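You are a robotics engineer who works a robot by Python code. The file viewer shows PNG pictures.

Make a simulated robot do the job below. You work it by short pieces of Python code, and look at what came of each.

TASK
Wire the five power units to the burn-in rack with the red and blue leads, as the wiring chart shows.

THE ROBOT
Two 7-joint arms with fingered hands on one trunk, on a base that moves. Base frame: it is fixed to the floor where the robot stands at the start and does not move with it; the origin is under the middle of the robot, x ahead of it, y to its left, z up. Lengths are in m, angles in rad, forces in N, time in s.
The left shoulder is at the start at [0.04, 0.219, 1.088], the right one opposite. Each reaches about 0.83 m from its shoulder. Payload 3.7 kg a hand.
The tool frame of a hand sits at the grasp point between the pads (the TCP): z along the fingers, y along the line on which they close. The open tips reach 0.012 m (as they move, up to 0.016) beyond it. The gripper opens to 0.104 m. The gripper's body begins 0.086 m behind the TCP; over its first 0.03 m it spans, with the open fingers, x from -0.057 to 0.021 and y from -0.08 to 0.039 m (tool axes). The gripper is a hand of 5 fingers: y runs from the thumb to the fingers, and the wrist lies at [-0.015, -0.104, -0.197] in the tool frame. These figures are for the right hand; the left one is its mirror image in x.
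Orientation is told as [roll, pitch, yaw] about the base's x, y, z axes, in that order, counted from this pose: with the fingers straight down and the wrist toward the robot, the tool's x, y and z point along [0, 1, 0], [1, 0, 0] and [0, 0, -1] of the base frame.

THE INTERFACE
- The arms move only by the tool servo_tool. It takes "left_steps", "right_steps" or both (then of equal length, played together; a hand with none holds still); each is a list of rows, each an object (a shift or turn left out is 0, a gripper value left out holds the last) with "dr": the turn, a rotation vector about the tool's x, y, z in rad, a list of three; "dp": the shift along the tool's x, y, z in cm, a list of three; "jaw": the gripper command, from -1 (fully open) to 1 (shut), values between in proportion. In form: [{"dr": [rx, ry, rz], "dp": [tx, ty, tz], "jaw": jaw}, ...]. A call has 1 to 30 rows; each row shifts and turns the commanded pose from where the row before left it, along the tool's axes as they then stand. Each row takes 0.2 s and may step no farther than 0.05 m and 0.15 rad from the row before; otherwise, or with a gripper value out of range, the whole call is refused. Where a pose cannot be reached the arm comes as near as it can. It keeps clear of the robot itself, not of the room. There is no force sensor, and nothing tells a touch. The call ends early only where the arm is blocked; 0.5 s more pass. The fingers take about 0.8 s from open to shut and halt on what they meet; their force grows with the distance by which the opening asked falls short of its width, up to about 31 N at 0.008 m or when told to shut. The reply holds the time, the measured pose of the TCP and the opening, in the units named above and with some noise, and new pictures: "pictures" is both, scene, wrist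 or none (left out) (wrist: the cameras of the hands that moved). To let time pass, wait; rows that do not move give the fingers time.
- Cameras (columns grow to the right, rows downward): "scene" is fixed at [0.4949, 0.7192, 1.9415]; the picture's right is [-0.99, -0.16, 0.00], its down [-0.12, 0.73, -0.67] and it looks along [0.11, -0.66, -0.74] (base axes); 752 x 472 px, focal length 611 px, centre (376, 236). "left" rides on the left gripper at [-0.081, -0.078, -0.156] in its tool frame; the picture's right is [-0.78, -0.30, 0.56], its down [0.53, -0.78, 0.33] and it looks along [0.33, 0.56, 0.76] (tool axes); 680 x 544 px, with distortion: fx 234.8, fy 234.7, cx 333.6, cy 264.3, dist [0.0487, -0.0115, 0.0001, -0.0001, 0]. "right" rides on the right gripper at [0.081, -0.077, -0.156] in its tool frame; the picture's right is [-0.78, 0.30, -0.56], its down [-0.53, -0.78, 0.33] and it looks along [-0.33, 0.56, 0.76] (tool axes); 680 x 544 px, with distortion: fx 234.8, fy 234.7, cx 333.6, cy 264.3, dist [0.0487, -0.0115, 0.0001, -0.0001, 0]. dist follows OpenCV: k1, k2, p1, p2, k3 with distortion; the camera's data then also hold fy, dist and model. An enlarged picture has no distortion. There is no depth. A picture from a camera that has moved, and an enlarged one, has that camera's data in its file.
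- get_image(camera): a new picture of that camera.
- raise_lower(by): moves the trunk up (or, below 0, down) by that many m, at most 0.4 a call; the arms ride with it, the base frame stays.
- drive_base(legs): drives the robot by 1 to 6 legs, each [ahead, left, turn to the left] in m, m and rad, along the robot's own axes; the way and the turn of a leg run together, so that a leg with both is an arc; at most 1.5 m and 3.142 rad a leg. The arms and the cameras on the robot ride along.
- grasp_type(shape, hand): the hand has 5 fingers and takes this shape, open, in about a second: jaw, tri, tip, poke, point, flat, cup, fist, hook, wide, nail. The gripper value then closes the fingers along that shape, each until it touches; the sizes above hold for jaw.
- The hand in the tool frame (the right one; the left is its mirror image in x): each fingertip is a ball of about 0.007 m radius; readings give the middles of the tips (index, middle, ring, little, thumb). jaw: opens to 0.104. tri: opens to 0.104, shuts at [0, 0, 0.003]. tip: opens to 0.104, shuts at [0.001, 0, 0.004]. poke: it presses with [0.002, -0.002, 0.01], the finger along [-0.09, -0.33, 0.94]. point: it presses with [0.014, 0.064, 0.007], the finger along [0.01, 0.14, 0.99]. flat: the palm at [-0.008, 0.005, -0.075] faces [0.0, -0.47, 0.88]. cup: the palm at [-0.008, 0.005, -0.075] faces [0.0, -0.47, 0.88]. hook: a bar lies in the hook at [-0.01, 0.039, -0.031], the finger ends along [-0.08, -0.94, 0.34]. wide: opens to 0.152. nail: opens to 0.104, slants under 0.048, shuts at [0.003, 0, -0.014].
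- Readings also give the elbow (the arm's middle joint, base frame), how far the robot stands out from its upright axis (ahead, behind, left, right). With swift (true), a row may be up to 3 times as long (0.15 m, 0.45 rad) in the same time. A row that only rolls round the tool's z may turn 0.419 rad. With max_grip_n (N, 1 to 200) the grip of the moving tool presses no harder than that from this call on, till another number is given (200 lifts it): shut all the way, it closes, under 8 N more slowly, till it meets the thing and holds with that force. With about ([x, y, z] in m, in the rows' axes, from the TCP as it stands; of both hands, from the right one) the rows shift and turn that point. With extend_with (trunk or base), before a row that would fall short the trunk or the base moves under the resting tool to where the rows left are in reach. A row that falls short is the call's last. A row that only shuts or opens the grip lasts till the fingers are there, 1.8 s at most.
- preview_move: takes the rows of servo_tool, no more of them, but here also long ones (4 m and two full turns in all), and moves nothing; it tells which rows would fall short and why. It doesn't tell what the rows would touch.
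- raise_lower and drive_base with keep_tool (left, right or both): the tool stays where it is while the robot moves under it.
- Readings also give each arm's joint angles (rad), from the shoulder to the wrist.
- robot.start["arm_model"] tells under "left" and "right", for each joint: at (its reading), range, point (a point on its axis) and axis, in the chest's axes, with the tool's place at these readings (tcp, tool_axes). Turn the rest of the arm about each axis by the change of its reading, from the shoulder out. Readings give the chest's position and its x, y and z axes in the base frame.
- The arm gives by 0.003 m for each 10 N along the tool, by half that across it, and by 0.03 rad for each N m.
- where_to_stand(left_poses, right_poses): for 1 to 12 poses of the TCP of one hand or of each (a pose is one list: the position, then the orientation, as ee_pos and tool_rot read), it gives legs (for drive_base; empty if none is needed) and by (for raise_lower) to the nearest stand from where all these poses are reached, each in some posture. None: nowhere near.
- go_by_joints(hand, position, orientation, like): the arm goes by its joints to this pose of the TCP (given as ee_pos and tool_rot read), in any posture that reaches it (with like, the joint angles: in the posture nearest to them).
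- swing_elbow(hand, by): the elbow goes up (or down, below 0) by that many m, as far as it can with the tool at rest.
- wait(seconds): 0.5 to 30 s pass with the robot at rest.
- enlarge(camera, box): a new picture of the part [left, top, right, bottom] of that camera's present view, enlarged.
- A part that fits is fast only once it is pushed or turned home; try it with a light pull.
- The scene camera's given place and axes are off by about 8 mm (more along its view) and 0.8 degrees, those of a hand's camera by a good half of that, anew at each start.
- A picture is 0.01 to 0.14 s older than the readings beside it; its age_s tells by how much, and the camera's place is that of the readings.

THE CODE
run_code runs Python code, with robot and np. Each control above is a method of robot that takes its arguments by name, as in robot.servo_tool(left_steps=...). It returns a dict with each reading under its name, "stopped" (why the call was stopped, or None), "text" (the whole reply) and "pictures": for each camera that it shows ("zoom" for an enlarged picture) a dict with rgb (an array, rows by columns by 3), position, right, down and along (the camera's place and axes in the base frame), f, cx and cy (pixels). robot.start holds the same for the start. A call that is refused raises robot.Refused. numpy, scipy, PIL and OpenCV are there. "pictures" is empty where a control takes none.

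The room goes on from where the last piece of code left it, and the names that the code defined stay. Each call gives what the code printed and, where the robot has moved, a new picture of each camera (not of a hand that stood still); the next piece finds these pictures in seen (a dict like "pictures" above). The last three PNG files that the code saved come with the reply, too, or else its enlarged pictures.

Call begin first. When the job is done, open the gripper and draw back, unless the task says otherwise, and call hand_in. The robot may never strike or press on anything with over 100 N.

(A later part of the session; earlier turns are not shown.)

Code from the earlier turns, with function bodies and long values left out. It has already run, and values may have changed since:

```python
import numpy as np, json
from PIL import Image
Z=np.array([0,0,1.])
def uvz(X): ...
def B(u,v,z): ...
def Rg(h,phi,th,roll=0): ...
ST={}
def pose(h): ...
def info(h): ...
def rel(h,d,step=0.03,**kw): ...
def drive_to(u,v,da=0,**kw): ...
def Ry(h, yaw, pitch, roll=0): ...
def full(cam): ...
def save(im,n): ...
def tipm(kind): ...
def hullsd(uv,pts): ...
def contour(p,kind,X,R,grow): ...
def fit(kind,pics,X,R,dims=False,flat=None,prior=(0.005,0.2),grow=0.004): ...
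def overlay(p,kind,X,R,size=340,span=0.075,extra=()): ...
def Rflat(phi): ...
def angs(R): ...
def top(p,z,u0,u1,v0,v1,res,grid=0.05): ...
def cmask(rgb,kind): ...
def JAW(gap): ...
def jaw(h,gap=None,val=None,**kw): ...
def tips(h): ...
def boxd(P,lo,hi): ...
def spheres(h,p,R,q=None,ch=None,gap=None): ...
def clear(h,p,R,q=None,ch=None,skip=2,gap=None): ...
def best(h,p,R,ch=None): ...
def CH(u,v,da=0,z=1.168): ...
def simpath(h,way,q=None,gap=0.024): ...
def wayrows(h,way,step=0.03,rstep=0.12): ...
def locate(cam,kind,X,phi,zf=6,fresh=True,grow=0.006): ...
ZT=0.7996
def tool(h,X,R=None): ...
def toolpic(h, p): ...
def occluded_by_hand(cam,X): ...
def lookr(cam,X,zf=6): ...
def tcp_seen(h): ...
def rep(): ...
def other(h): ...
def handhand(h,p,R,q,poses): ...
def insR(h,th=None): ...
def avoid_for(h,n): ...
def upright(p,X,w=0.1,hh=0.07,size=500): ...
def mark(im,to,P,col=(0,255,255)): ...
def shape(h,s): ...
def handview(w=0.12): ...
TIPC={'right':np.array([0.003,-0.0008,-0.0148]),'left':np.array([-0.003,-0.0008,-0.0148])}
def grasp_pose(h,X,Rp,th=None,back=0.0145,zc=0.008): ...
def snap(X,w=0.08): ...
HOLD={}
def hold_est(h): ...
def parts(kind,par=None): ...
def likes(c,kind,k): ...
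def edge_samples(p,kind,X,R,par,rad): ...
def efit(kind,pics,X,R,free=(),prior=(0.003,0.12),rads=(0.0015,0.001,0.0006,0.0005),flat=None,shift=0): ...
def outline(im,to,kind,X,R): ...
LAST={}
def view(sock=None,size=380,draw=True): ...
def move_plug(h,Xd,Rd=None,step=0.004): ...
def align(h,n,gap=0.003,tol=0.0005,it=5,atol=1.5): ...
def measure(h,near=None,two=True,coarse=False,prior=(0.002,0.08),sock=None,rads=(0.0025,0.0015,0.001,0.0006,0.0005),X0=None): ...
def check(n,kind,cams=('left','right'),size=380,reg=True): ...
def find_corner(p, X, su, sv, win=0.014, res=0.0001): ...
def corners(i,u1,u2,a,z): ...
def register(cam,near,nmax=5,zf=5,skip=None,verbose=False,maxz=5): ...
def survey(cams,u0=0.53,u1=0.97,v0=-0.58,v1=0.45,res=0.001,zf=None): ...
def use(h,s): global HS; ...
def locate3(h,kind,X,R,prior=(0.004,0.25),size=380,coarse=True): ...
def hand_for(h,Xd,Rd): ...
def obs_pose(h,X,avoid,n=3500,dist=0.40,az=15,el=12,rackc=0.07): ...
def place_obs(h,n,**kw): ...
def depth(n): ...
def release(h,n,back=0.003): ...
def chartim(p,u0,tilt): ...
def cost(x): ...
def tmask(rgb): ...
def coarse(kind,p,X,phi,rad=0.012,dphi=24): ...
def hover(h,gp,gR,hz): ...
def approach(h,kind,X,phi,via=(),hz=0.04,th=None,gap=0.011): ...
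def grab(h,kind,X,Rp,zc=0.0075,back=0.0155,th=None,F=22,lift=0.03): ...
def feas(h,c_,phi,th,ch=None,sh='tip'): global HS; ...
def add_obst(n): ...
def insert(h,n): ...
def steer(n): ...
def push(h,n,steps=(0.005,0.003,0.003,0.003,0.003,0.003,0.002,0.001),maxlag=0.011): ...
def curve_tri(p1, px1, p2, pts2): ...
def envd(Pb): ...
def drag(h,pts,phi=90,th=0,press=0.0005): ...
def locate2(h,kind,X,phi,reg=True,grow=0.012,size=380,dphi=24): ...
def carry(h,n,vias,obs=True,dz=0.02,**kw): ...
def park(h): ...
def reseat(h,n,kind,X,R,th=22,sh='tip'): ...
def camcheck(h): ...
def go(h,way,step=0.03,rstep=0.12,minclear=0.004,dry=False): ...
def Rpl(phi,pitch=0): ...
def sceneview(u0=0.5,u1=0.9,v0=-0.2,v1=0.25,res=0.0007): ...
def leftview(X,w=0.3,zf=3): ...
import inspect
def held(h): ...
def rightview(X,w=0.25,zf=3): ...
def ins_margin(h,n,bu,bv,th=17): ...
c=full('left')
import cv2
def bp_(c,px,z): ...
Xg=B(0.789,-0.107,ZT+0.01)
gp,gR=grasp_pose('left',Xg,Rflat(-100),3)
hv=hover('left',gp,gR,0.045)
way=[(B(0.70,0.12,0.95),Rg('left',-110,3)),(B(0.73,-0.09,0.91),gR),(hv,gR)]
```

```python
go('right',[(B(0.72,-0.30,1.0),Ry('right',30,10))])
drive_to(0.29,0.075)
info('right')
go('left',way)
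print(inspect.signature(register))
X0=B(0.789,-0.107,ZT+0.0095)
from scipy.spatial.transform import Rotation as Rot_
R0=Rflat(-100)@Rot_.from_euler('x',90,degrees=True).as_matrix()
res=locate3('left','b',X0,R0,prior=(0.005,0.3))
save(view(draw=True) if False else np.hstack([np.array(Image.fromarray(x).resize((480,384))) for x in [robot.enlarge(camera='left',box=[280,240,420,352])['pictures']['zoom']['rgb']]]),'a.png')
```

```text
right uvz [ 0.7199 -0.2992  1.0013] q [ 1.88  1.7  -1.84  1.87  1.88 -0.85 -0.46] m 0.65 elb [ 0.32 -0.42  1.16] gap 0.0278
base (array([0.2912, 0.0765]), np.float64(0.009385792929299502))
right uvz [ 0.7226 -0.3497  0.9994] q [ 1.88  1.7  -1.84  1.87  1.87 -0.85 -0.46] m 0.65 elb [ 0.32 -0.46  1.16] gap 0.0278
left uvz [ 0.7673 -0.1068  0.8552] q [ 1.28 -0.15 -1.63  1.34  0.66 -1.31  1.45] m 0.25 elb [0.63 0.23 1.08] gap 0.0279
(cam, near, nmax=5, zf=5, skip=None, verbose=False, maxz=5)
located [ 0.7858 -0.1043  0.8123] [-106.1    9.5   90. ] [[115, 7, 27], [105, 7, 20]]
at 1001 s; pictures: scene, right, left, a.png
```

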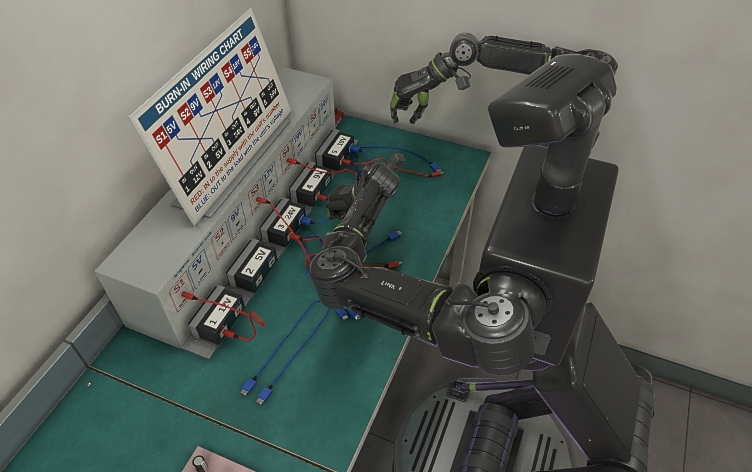

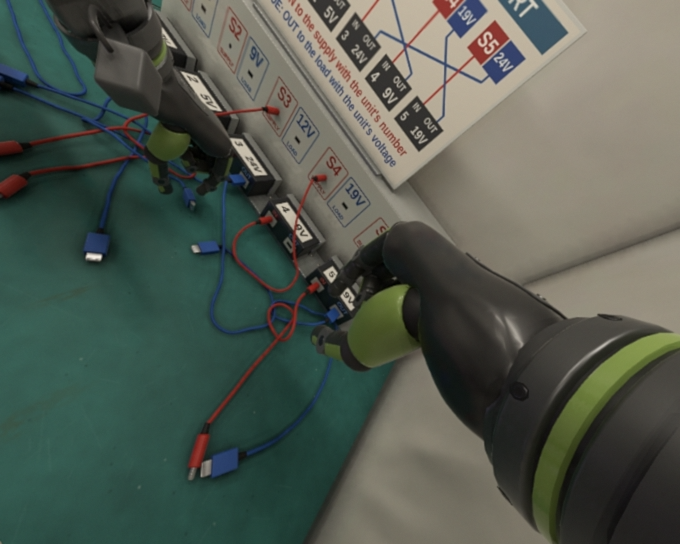

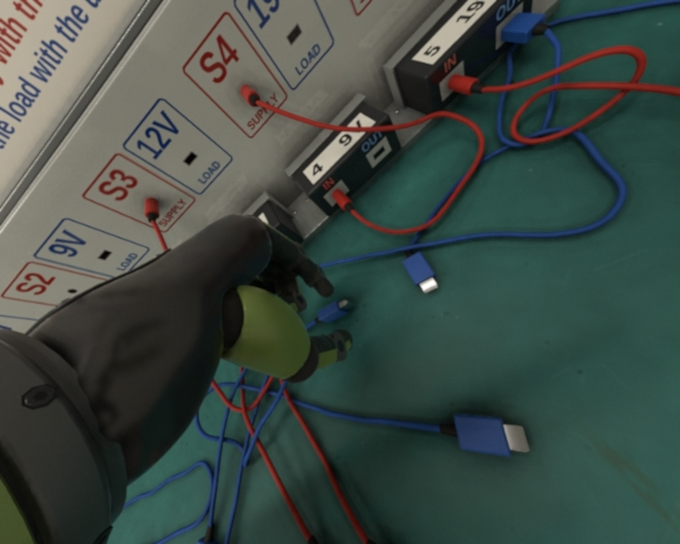

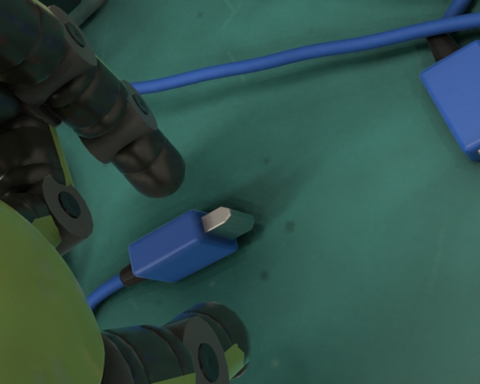

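```python
X1,R1=LAST['X'],LAST['R']
h='left'
R=Rg(h,-106,3); c_=X1+R1@np.array([-0.0135,0,0])+Z*0.0005
ps,Rs=tcp_seen(h); pr,Rr=pose(h); off=ps-pr; print(off,uvz(c_))
p=c_-R@TIPC[h]-off
go(h,[(p+Z*0.025,R),(p,R)],step=0.01,minclear=-1)
jaw(h,val=1,max_grip_n=6); g0=ST['left_finger_gap']
pp,RR=pose(h); HOLD[h]=('b',RR.T@(X1-pp),RR.T@R1)
rel(h,[0,0,0.008],step=0.004); jaw(h,val=1,max_grip_n=12); rel(h,[0,0,0.02],step=0.01)
print(g0,ST['left_finger_gap'])
save(robot.enlarge(camera='left',box=[280,240,420,352])['pictures']['zoom']['rgb'],'a.png')
```

```text
[-0.0012 -0.0001  0.0009] [ 0.7895 -0.0915  0.8106]
left uvz [ 0.7903 -0.0917  0.8133] q [ 1.18 -0.09 -1.61  1.26  0.6  -1.14  1.28] m 0.31 elb [0.62 0.24 1.05] gap 0.0279
0.0053 0.0057
at 1008 s; pictures: scene, left, a.png
```

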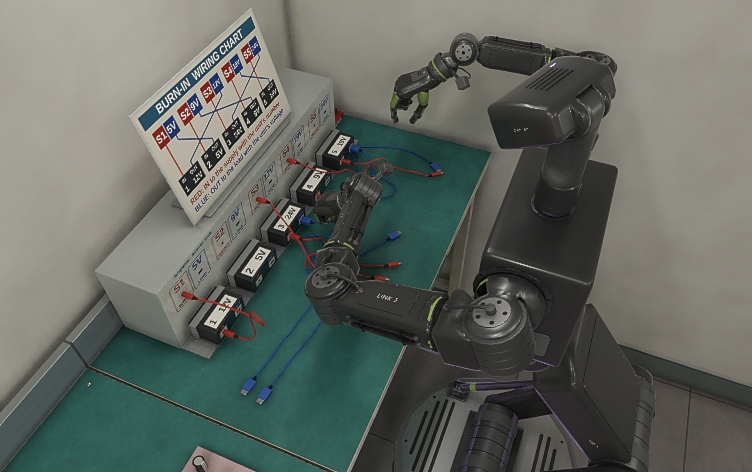

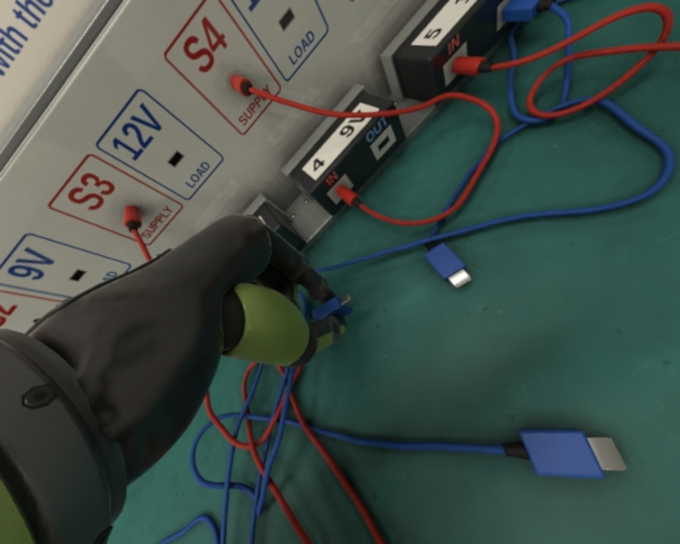

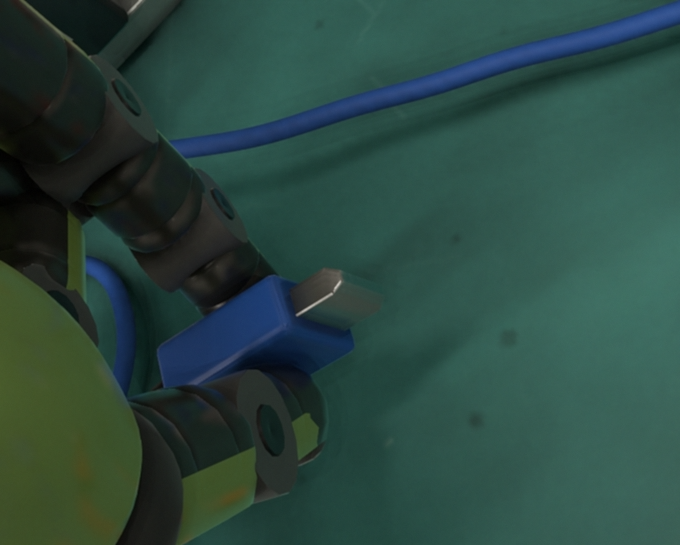

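```python
def Rz(d): return Rot_.from_euler('z',d,degrees=True).as_matrix()
def wp(h,u,v,z,phi,Rref,phi0): return hand_for(h,B(u,v,z),Rz(phi-phi0)@Rref)
way=[wp('left',0.73,-0.085,0.875,-125,R1,-106),wp('left',0.645,-0.02,0.905,-165,R1,-106),wp('left',0.595,0.07,0.88,-205,R1,-106),wp('left',0.572,0.135,0.825,-235,R1,-106)]
go('left',way,step=0.018)
go('right',[(B(0.70,-0.20,0.98),Ry('right',25,10))])
m=survey(['right'],0.53,0.90,-0.2,0.25,0.0005,zf=2.5); save(m,'a.png')
```

```text
left uvz [0.5795 0.1232 0.8291] q [ 1.22  0.54 -1.62  1.85  1.86 -1.28 -1.31] m 0.66 elb [0.59 0.44 1.07] gap 0.0042
right uvz [ 0.7009 -0.1993  0.981 ] q [ 1.78  1.56 -1.82  2.34  1.18 -0.79  0.5 ] m 0.18 elb [ 0.36 -0.46  1.17] gap 0.0278
at 1015 s; pictures: scene, right, left, a.png
```

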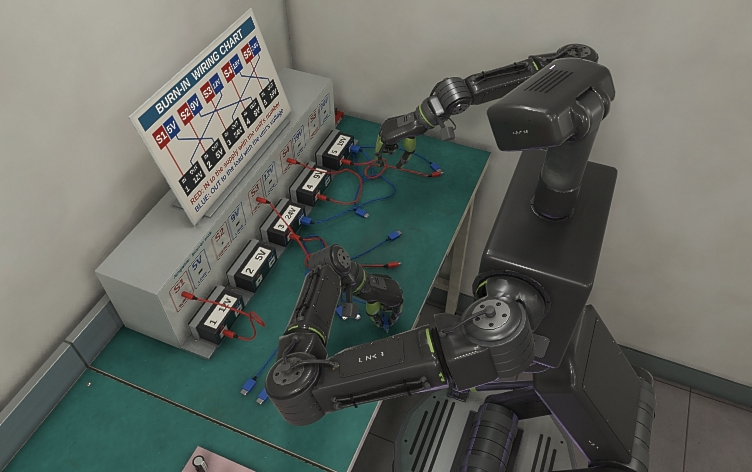

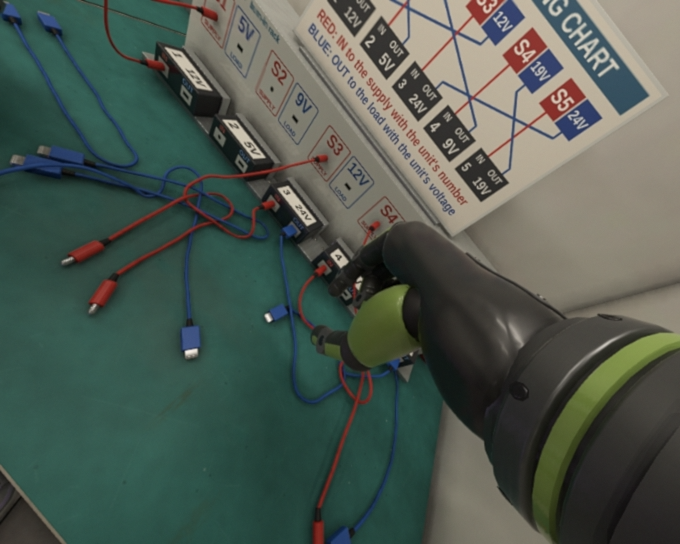

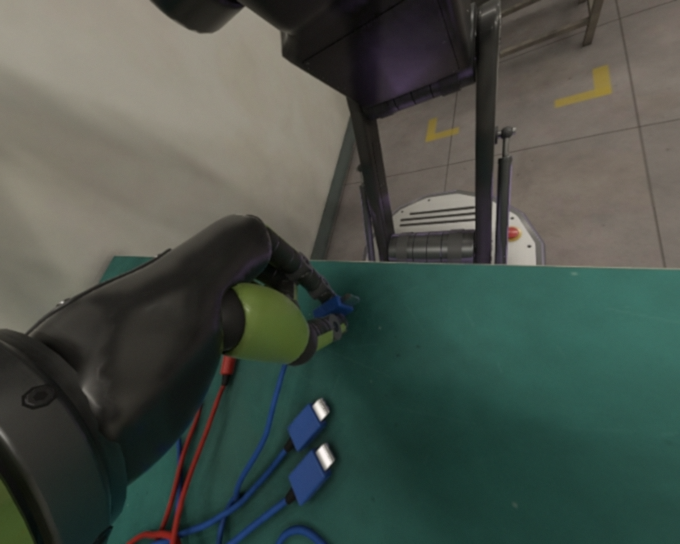

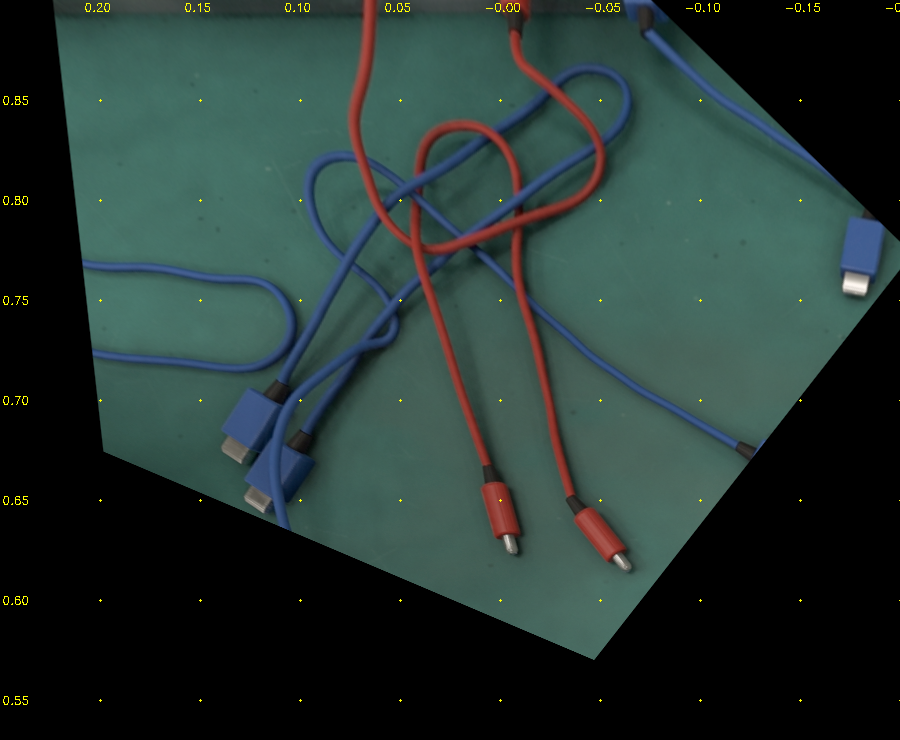

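```python
go('left',[wp('left',0.572,0.135,0.8135,-235,R1,-106)],step=0.006,minclear=-1)
jaw('left',0.034); HOLD.pop('left')
rel('left',[0,0,0.025],step=0.01); rel('left',[0,0,0.05])
go('left',[(B(0.64,0.26,0.95),Rg('left',-170,3)),(B(0.68,0.33,0.98),Ry('left',-55,20))])
go('right',[(B(0.70,-0.10,0.99),Ry('right',25,10))])
m=survey(['right'],0.53,0.90,-0.1,0.42,0.0005,zf=2.0); save(m,'a.png')
save(leftview(B(0.69,0.08,0.81),0.28,3),'b.png')
```

```text
left uvz [0.5775 0.1219 0.8145] q [ 1.2   0.53 -1.63  1.83  1.84 -1.27 -1.33] m 0.68 elb [0.59 0.44 1.06] gap 0.0042
left uvz [0.6803 0.329  0.9785] q [ 1.23  1.6  -1.39  2.16  2.14 -0.56 -0.8 ] m 0.36 elb [0.34 0.61 1.17] gap 0.033
right uvz [ 0.7014 -0.0993  0.989 ] q [ 1.84  1.22 -1.87  2.43  0.92 -0.94  1.03] m 0.08 elb [ 0.46 -0.44  1.19] gap 0.0278
at 1025 s; pictures: scene, right, left, a.png, b.png
```

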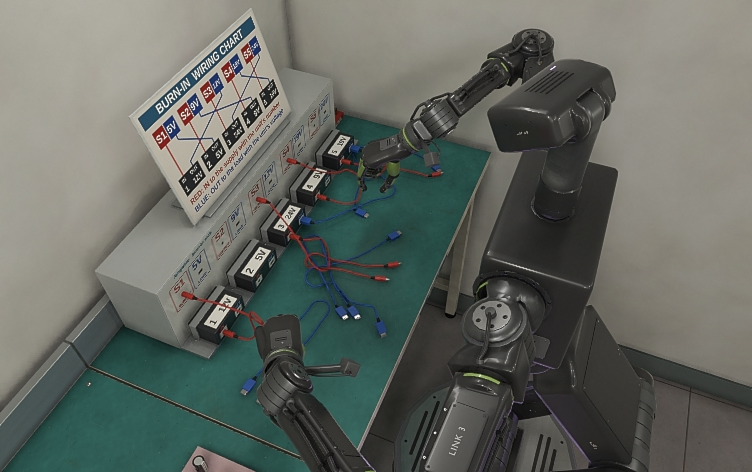

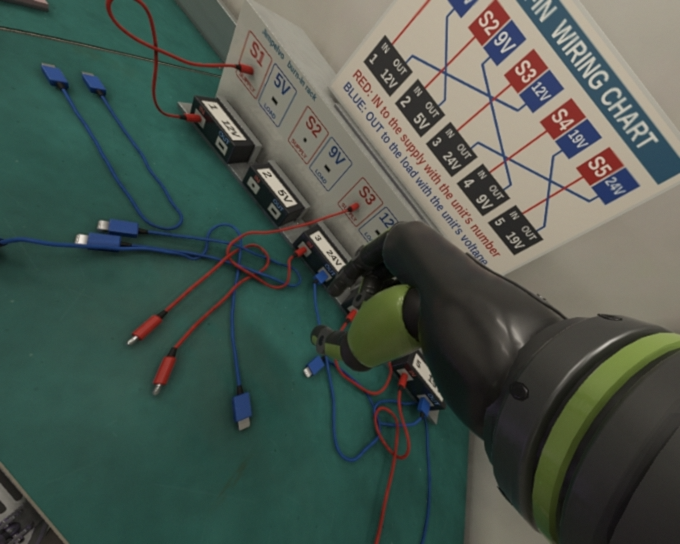

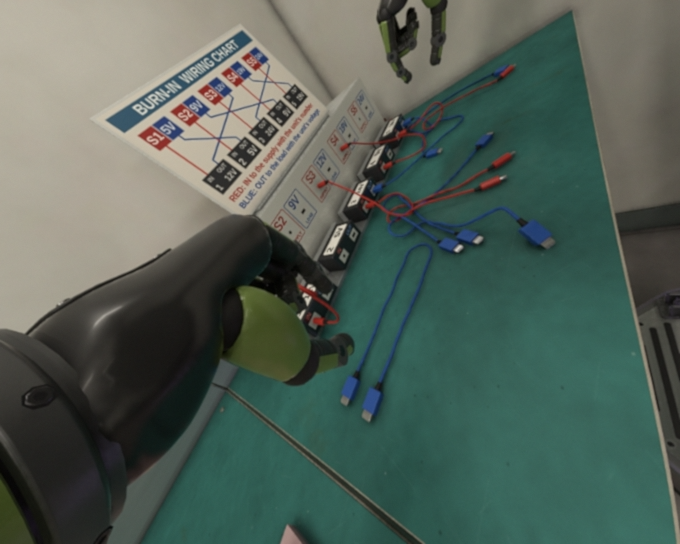

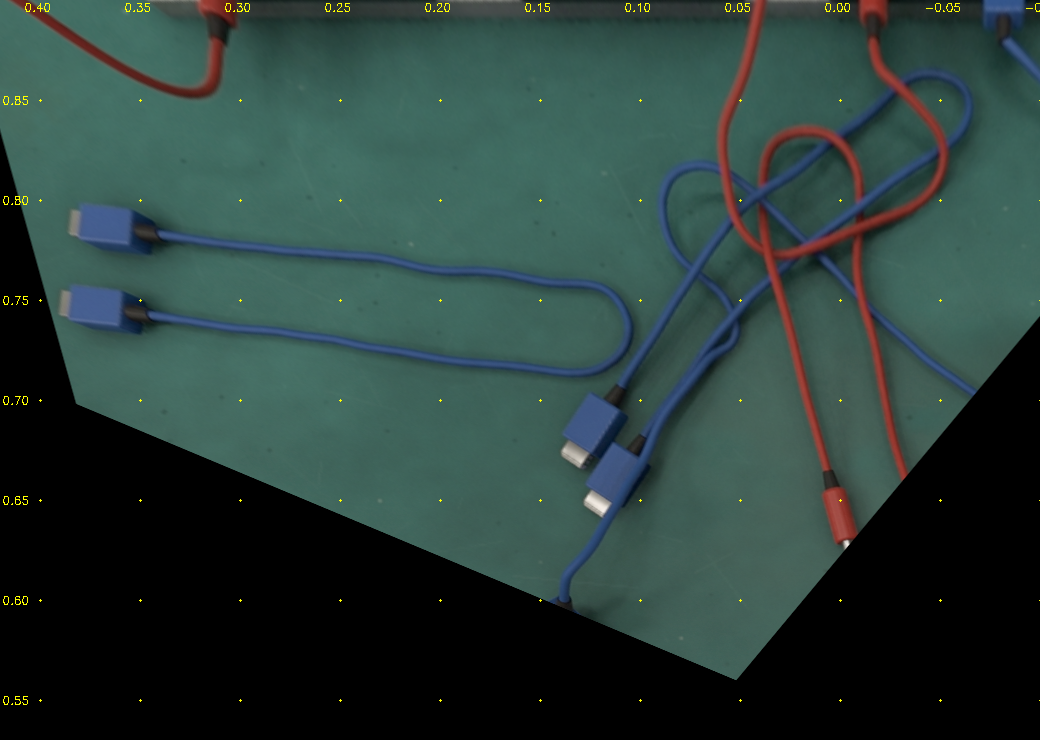

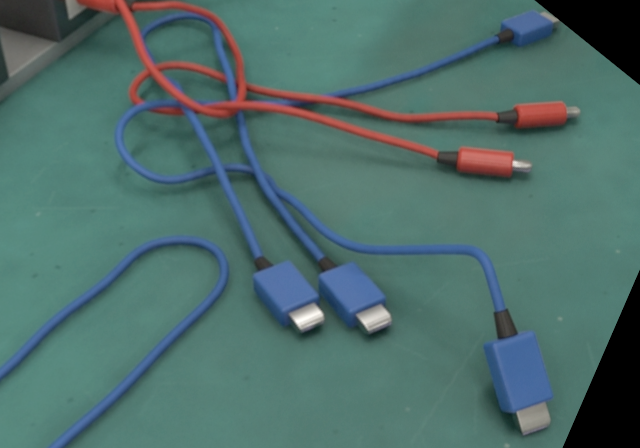

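```python
go('left',[(B(0.72,0.38,0.93),Rg('left',-90,0))])
drag('left',[(0.7675,0.378),(0.741,0.382),(0.721,0.375),(0.706,0.360)],phi=-90)
go('left',[(B(0.66,0.40,0.97),Ry('left',-55,10))])
use('left','nail'); jaw('left',0.029)
m=survey(['right'],0.55,0.90,0.0,0.45,0.0005,zf=2.5); save(m,'a.png')
```

```text
left uvz [0.7166 0.3803 0.9325] q [ 1.3   1.38 -1.42  2.23  0.93 -1.11  0.99] m 0.28 elb [0.41 0.6  1.15] gap 0.033
left uvz [0.7719 0.381  0.8219] q [ 1.09  1.18 -1.49  1.93  0.69 -0.9   1.05] m 0.59 elb [0.45 0.57 1.1 ] gap 0.0002
[-0.0022  0.0015  0.0034]
[0.0007 0.0003 0.0011]
left uvz [0.6584 0.4003 0.9705] q [ 1.25  1.68 -1.35  2.06  2.13 -0.82 -0.84] m 0.45 elb [0.31 0.61 1.18] gap 0.0002
at 1042 s; pictures: scene, left, a.png
```

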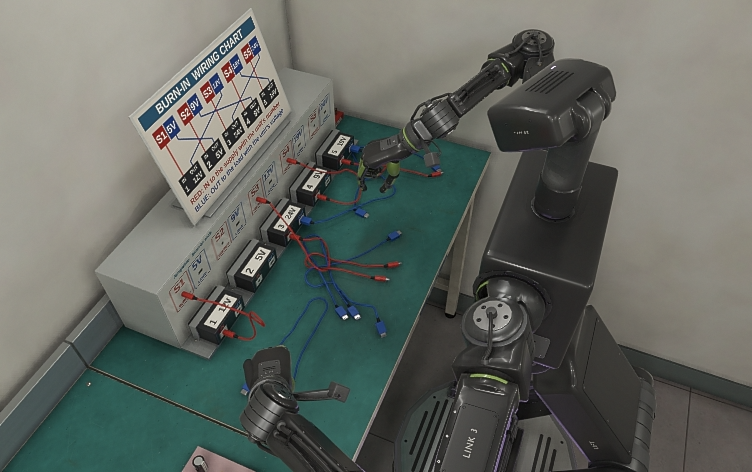

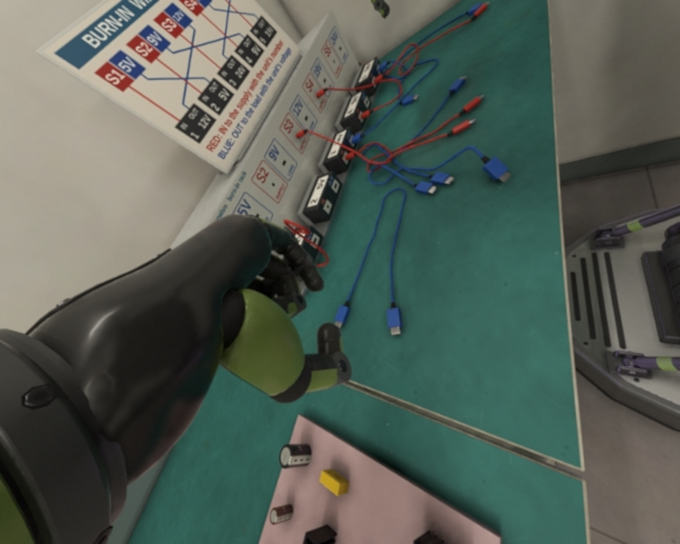

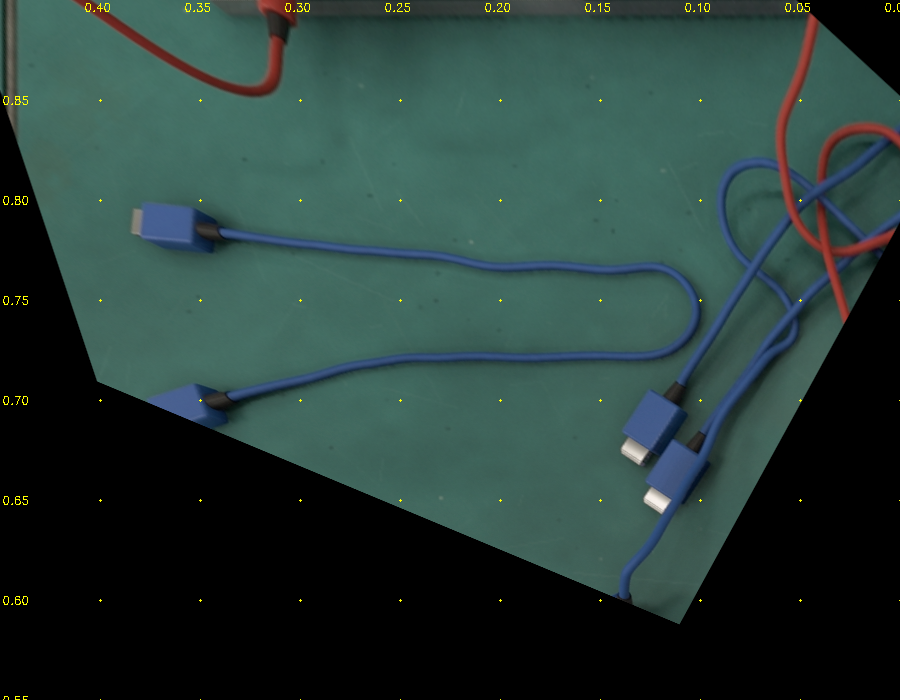

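```python
print(feas('left',(0.69,0.37),-255,17,sh='nail'))
Xg=B(0.688,0.368,ZT+0.005)
gp,gR=grasp_pose('left',Xg,Rflat(-255),17); hv=hover('left',gp,gR,0.035)
way=[(B(0.66,0.36,0.94),Rg('left',-170,17)),(B(0.68,0.35,0.90),Rg('left',-230,17)),(hv,gR)]
go('left',way)
Xp,Rp,a=locate2('left','b',Xg,105); save(a,'a.png')
```

```text
(0.23, 0.088, 'unit', array([ 1.3,  0.7, -1.8,  1.3,  1.8, -1.8, -2.2]))
left uvz [0.706  0.3677 0.8275] q [ 1.35  0.64 -1.74  1.24  1.83 -1.86 -2.17] m 0.15 elb [0.59 0.47 1.11] gap 0.0286
left reg [] [] [0. 0. 0.] [0. 0. 0.]
located [0.6882 0.3654 0.8046] 108.0 [[114, 17, 39]] 0.84 dz -2.2 [108.1  -0.2   0.5]
at 1047 s; pictures: scene, left, a.png
```

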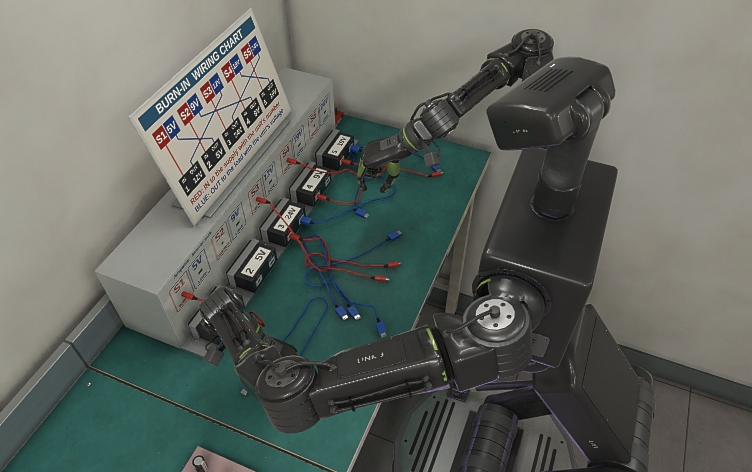

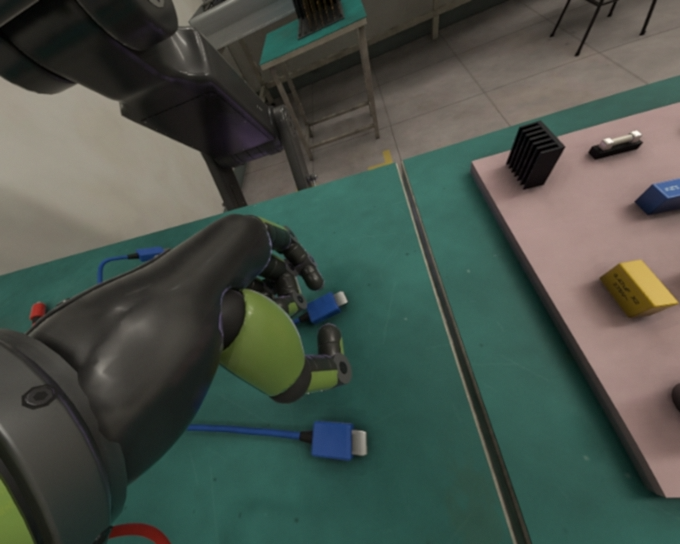

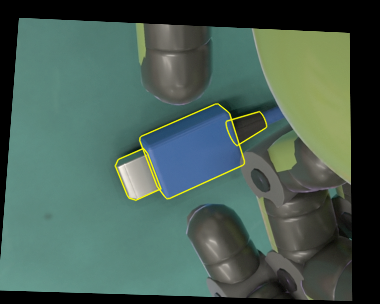

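```python
a=grab('left','b',Xp,Rp,zc=0.0068,back=0.016,F=22); save(a,'a.png')
```

```text
left reg [] [] [0. 0. 0.] [0. 0. 0.]
located [0.6883 0.3666 0.8046] 108.1 [[106, 16, 41]] 0.83 dz -2.3 [108.4  -0.6  -1.9]
grab z 0.7935 want 0.7914 gap 0.016 0.0117
left reg [] [] [0. 0. 0.] [0. 0. 0.]
plug [0.6867 0.3665 0.8299] [108.6  -1.5  -5.9] [[78, 20, 45]] tool [-15.8   0.3  -3.8] gap 0.0117
at 1053 s; pictures: scene, left, a.png
```

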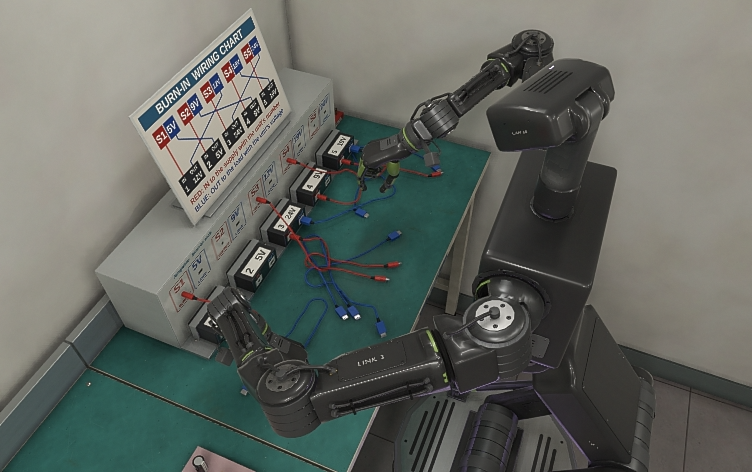

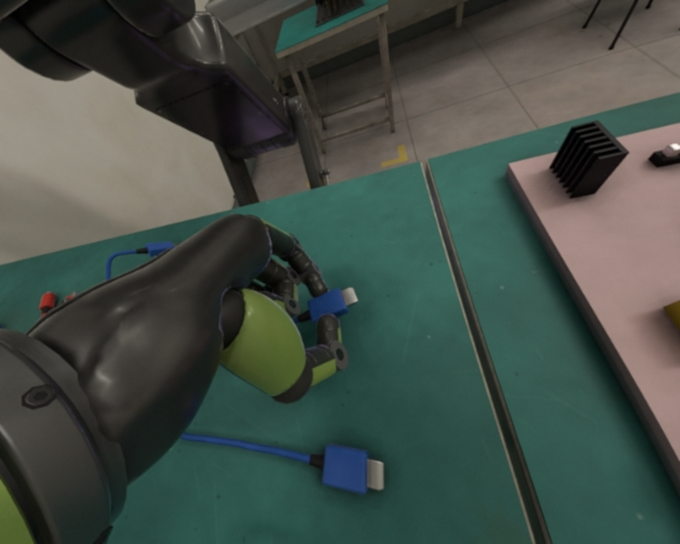

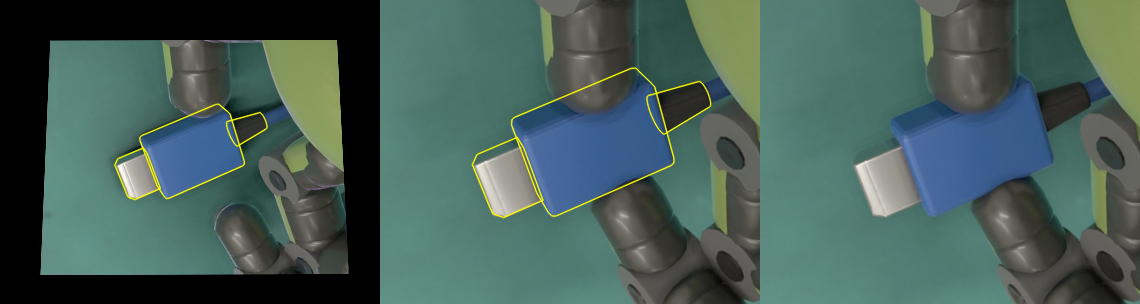

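```python
way=[hand_for('left',B(0.64,0.39,0.90),Rpl(125,0)),hand_for('left',B(0.62,0.41,1.02),Rpl(170,0)),hand_for('left',B(0.66,0.40,1.13),Rpl(220,0))]
go('left',way,step=0.025)
m=survey(['right'],0.55,0.90,0.0,0.45,0.0006,zf=2.0); save(m,'a.png')
```

```text
left uvz [0.6683 0.4089 1.1211] q [ 1.75  1.46 -1.37  1.72  2.3  -1.44 -0.44] m 0.57 elb [0.38 0.61 1.18] gap 0.0116
at 1058 s; pictures: scene, left, a.png
```

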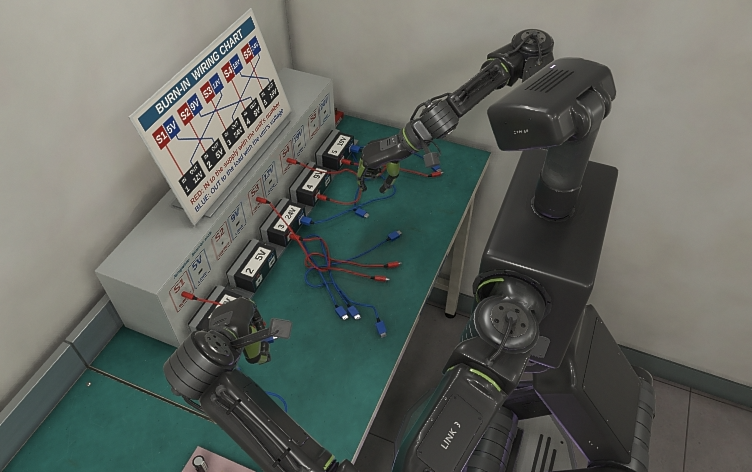

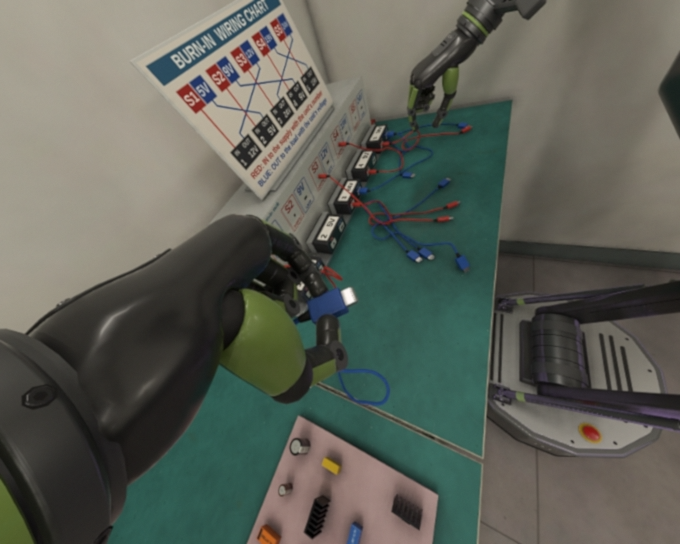

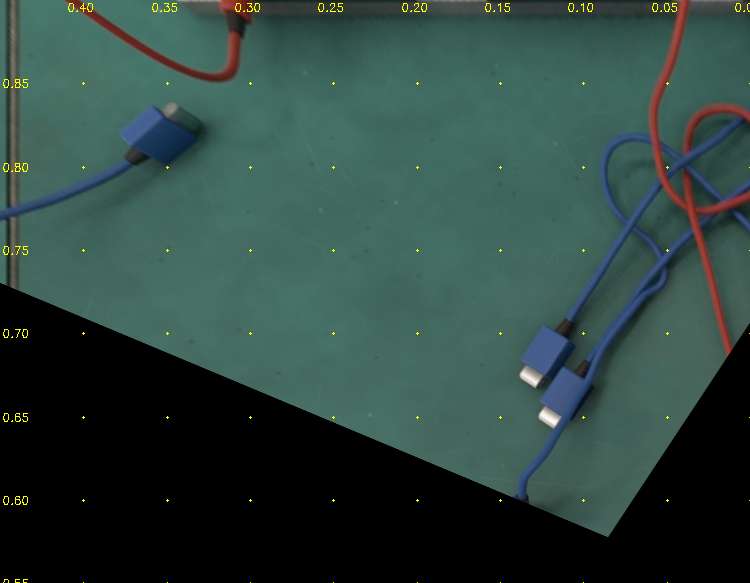

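```python
go('right',[(B(0.70,-0.17,0.99),Ry('right',25,10))])
way=[hand_for('left',B(0.66,0.28,1.17),Rpl(255,0)),hand_for('left',B(0.66,0.16,1.18),Rpl(265,0))]
go('left',way,step=0.025)
m=survey(['right'],0.55,0.90,0.0,0.45,0.0006,zf=2.0); save(m,'a.png')
```

```text
right uvz [ 0.6999 -0.1702  0.9901] q [ 1.83  1.48 -1.85  2.38  1.1  -0.83  0.66] m 0.13 elb [ 0.38 -0.46  1.18] gap 0.0278
left uvz [0.6609 0.1756 1.1723] q [ 2.1   0.97 -1.39  2.33  1.55 -1.33  1.46] m 0.19 elb [0.5  0.55 1.27] gap 0.0114
at 1062 s; pictures: scene, right, left, a.png
```

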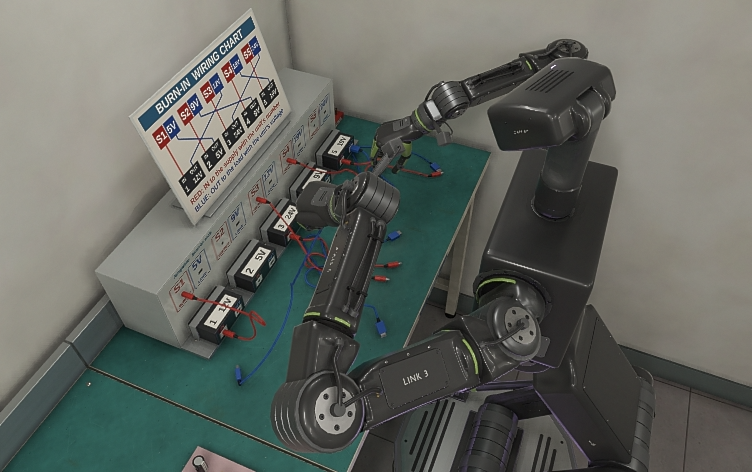

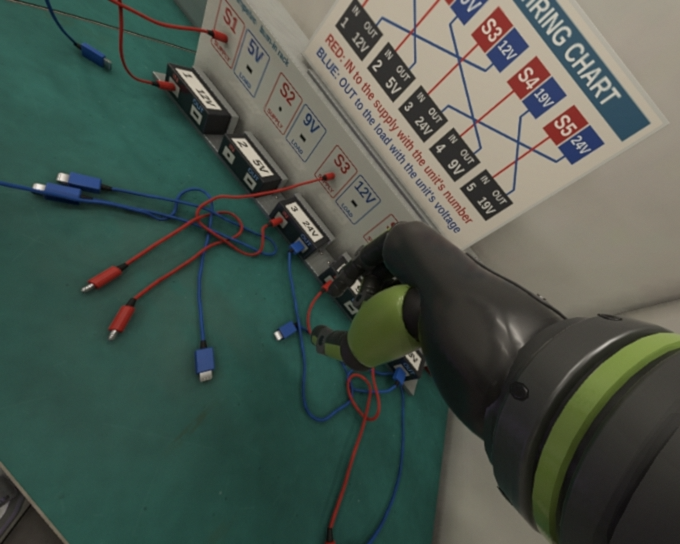

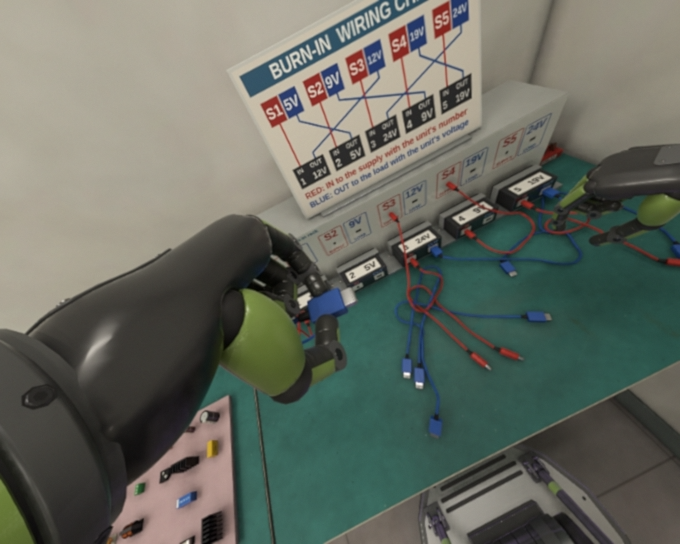

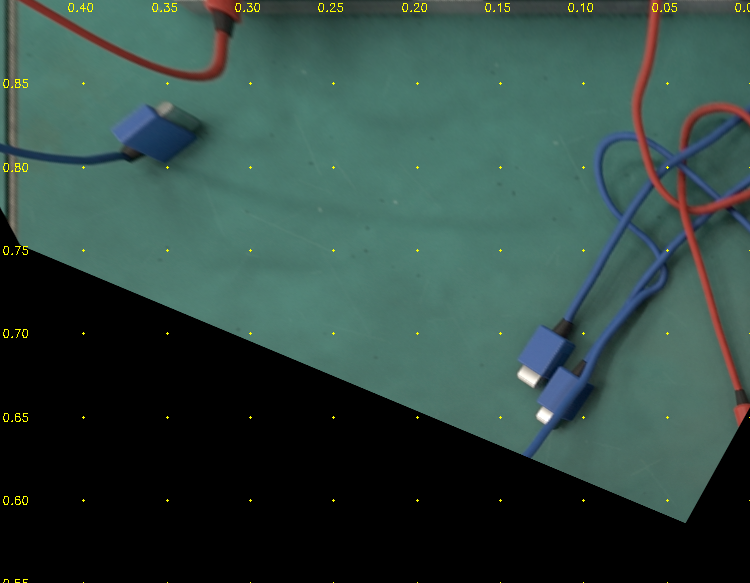

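```python
way=[hand_for('left',B(0.70,0.26,1.26),Rpl(262,15)),hand_for('left',B(0.69,0.30,1.36),Rpl(260,35))]
go('left',way,step=0.025)
robot.wait(seconds=1.0)
r=robot.enlarge(camera='scene',box=[150,200,400,440]); save(r['pictures']['zoom']['rgb'],'a.png')
```

```text
left uvz [0.6931 0.305  1.3467] q [ 2.04  1.25 -1.17  1.71  2.19 -1.26  0.88] m 0.67 elb [0.43 0.59 1.23] gap 0.0115
at 1068 s; pictures: scene, left, a.png
```

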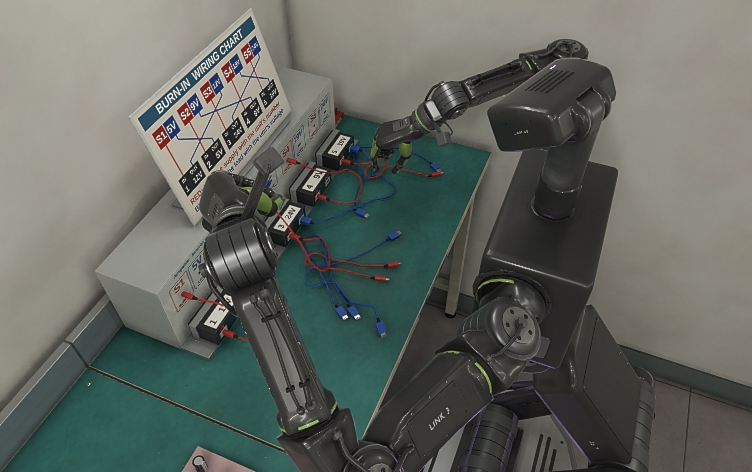

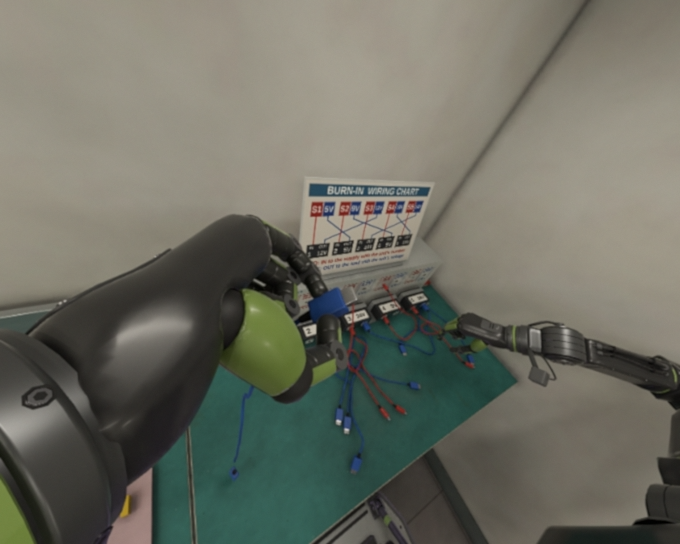

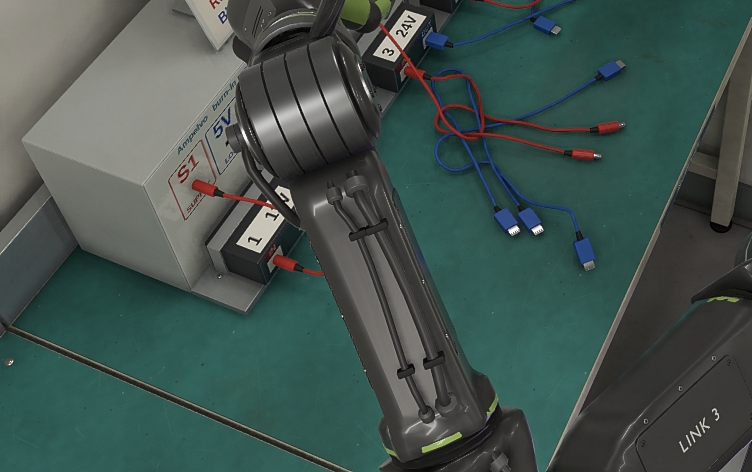

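```python
ims=[]
for i in range(3):
    robot.wait(seconds=1.3)
    c=full('left'); ims.append(c['rgb'][330:544,150:400])
save(np.hstack(ims),'a.png')
c2=full('right'); save(c2['rgb'],'b.png')
```

```text
at 1080 s; pictures: scene, a.png, b.png
```

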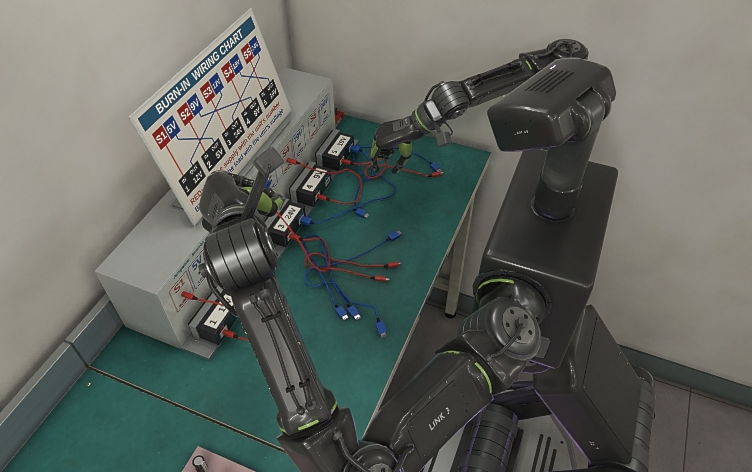

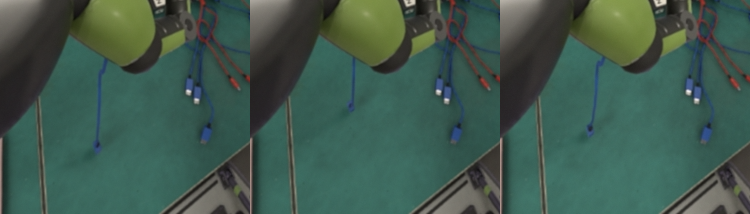

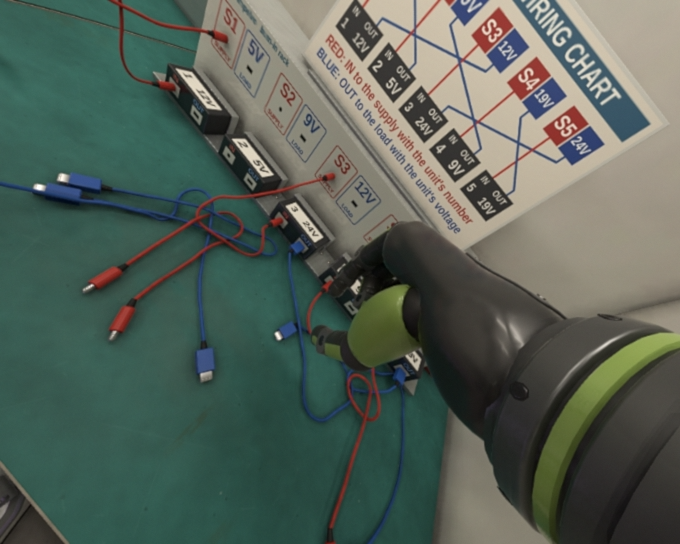

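```python
go('left',[hand_for('left',B(0.67,0.31,1.32),Rpl(260,35))],step=0.006)
robot.wait(seconds=0.8)
go('left',[hand_for('left',B(0.68,0.24,1.27),Rpl(265,25)),hand_for('left',B(0.69,0.19,1.20),Rpl(275,10))],step=0.012)
go('right',[(B(0.70,-0.12,0.99),Ry('right',35,10))])
m=survey(['right'],0.55,0.90,0.0,0.45,0.0006,zf=2.0); save(m,'a.png')
```

```text
left uvz [0.6729 0.3159 1.3036] q [ 1.96  1.4  -1.17  1.86  2.23 -1.19  0.83] m 0.63 elb [0.39 0.6  1.2 ] gap 0.0114
left uvz [0.6892 0.2012 1.1902] q [ 2.08  1.07 -1.39  2.29  1.5  -1.29  1.57] m 0.22 elb [0.47 0.56 1.25] gap 0.0114
right uvz [ 0.7018 -0.1211  0.9902] q [ 1.81  1.34 -1.83  2.36  1.17 -0.78  0.58] m 0.16 elb [ 0.42 -0.45  1.18] gap 0.0278
at 1093 s; pictures: scene, right, left, a.png
```

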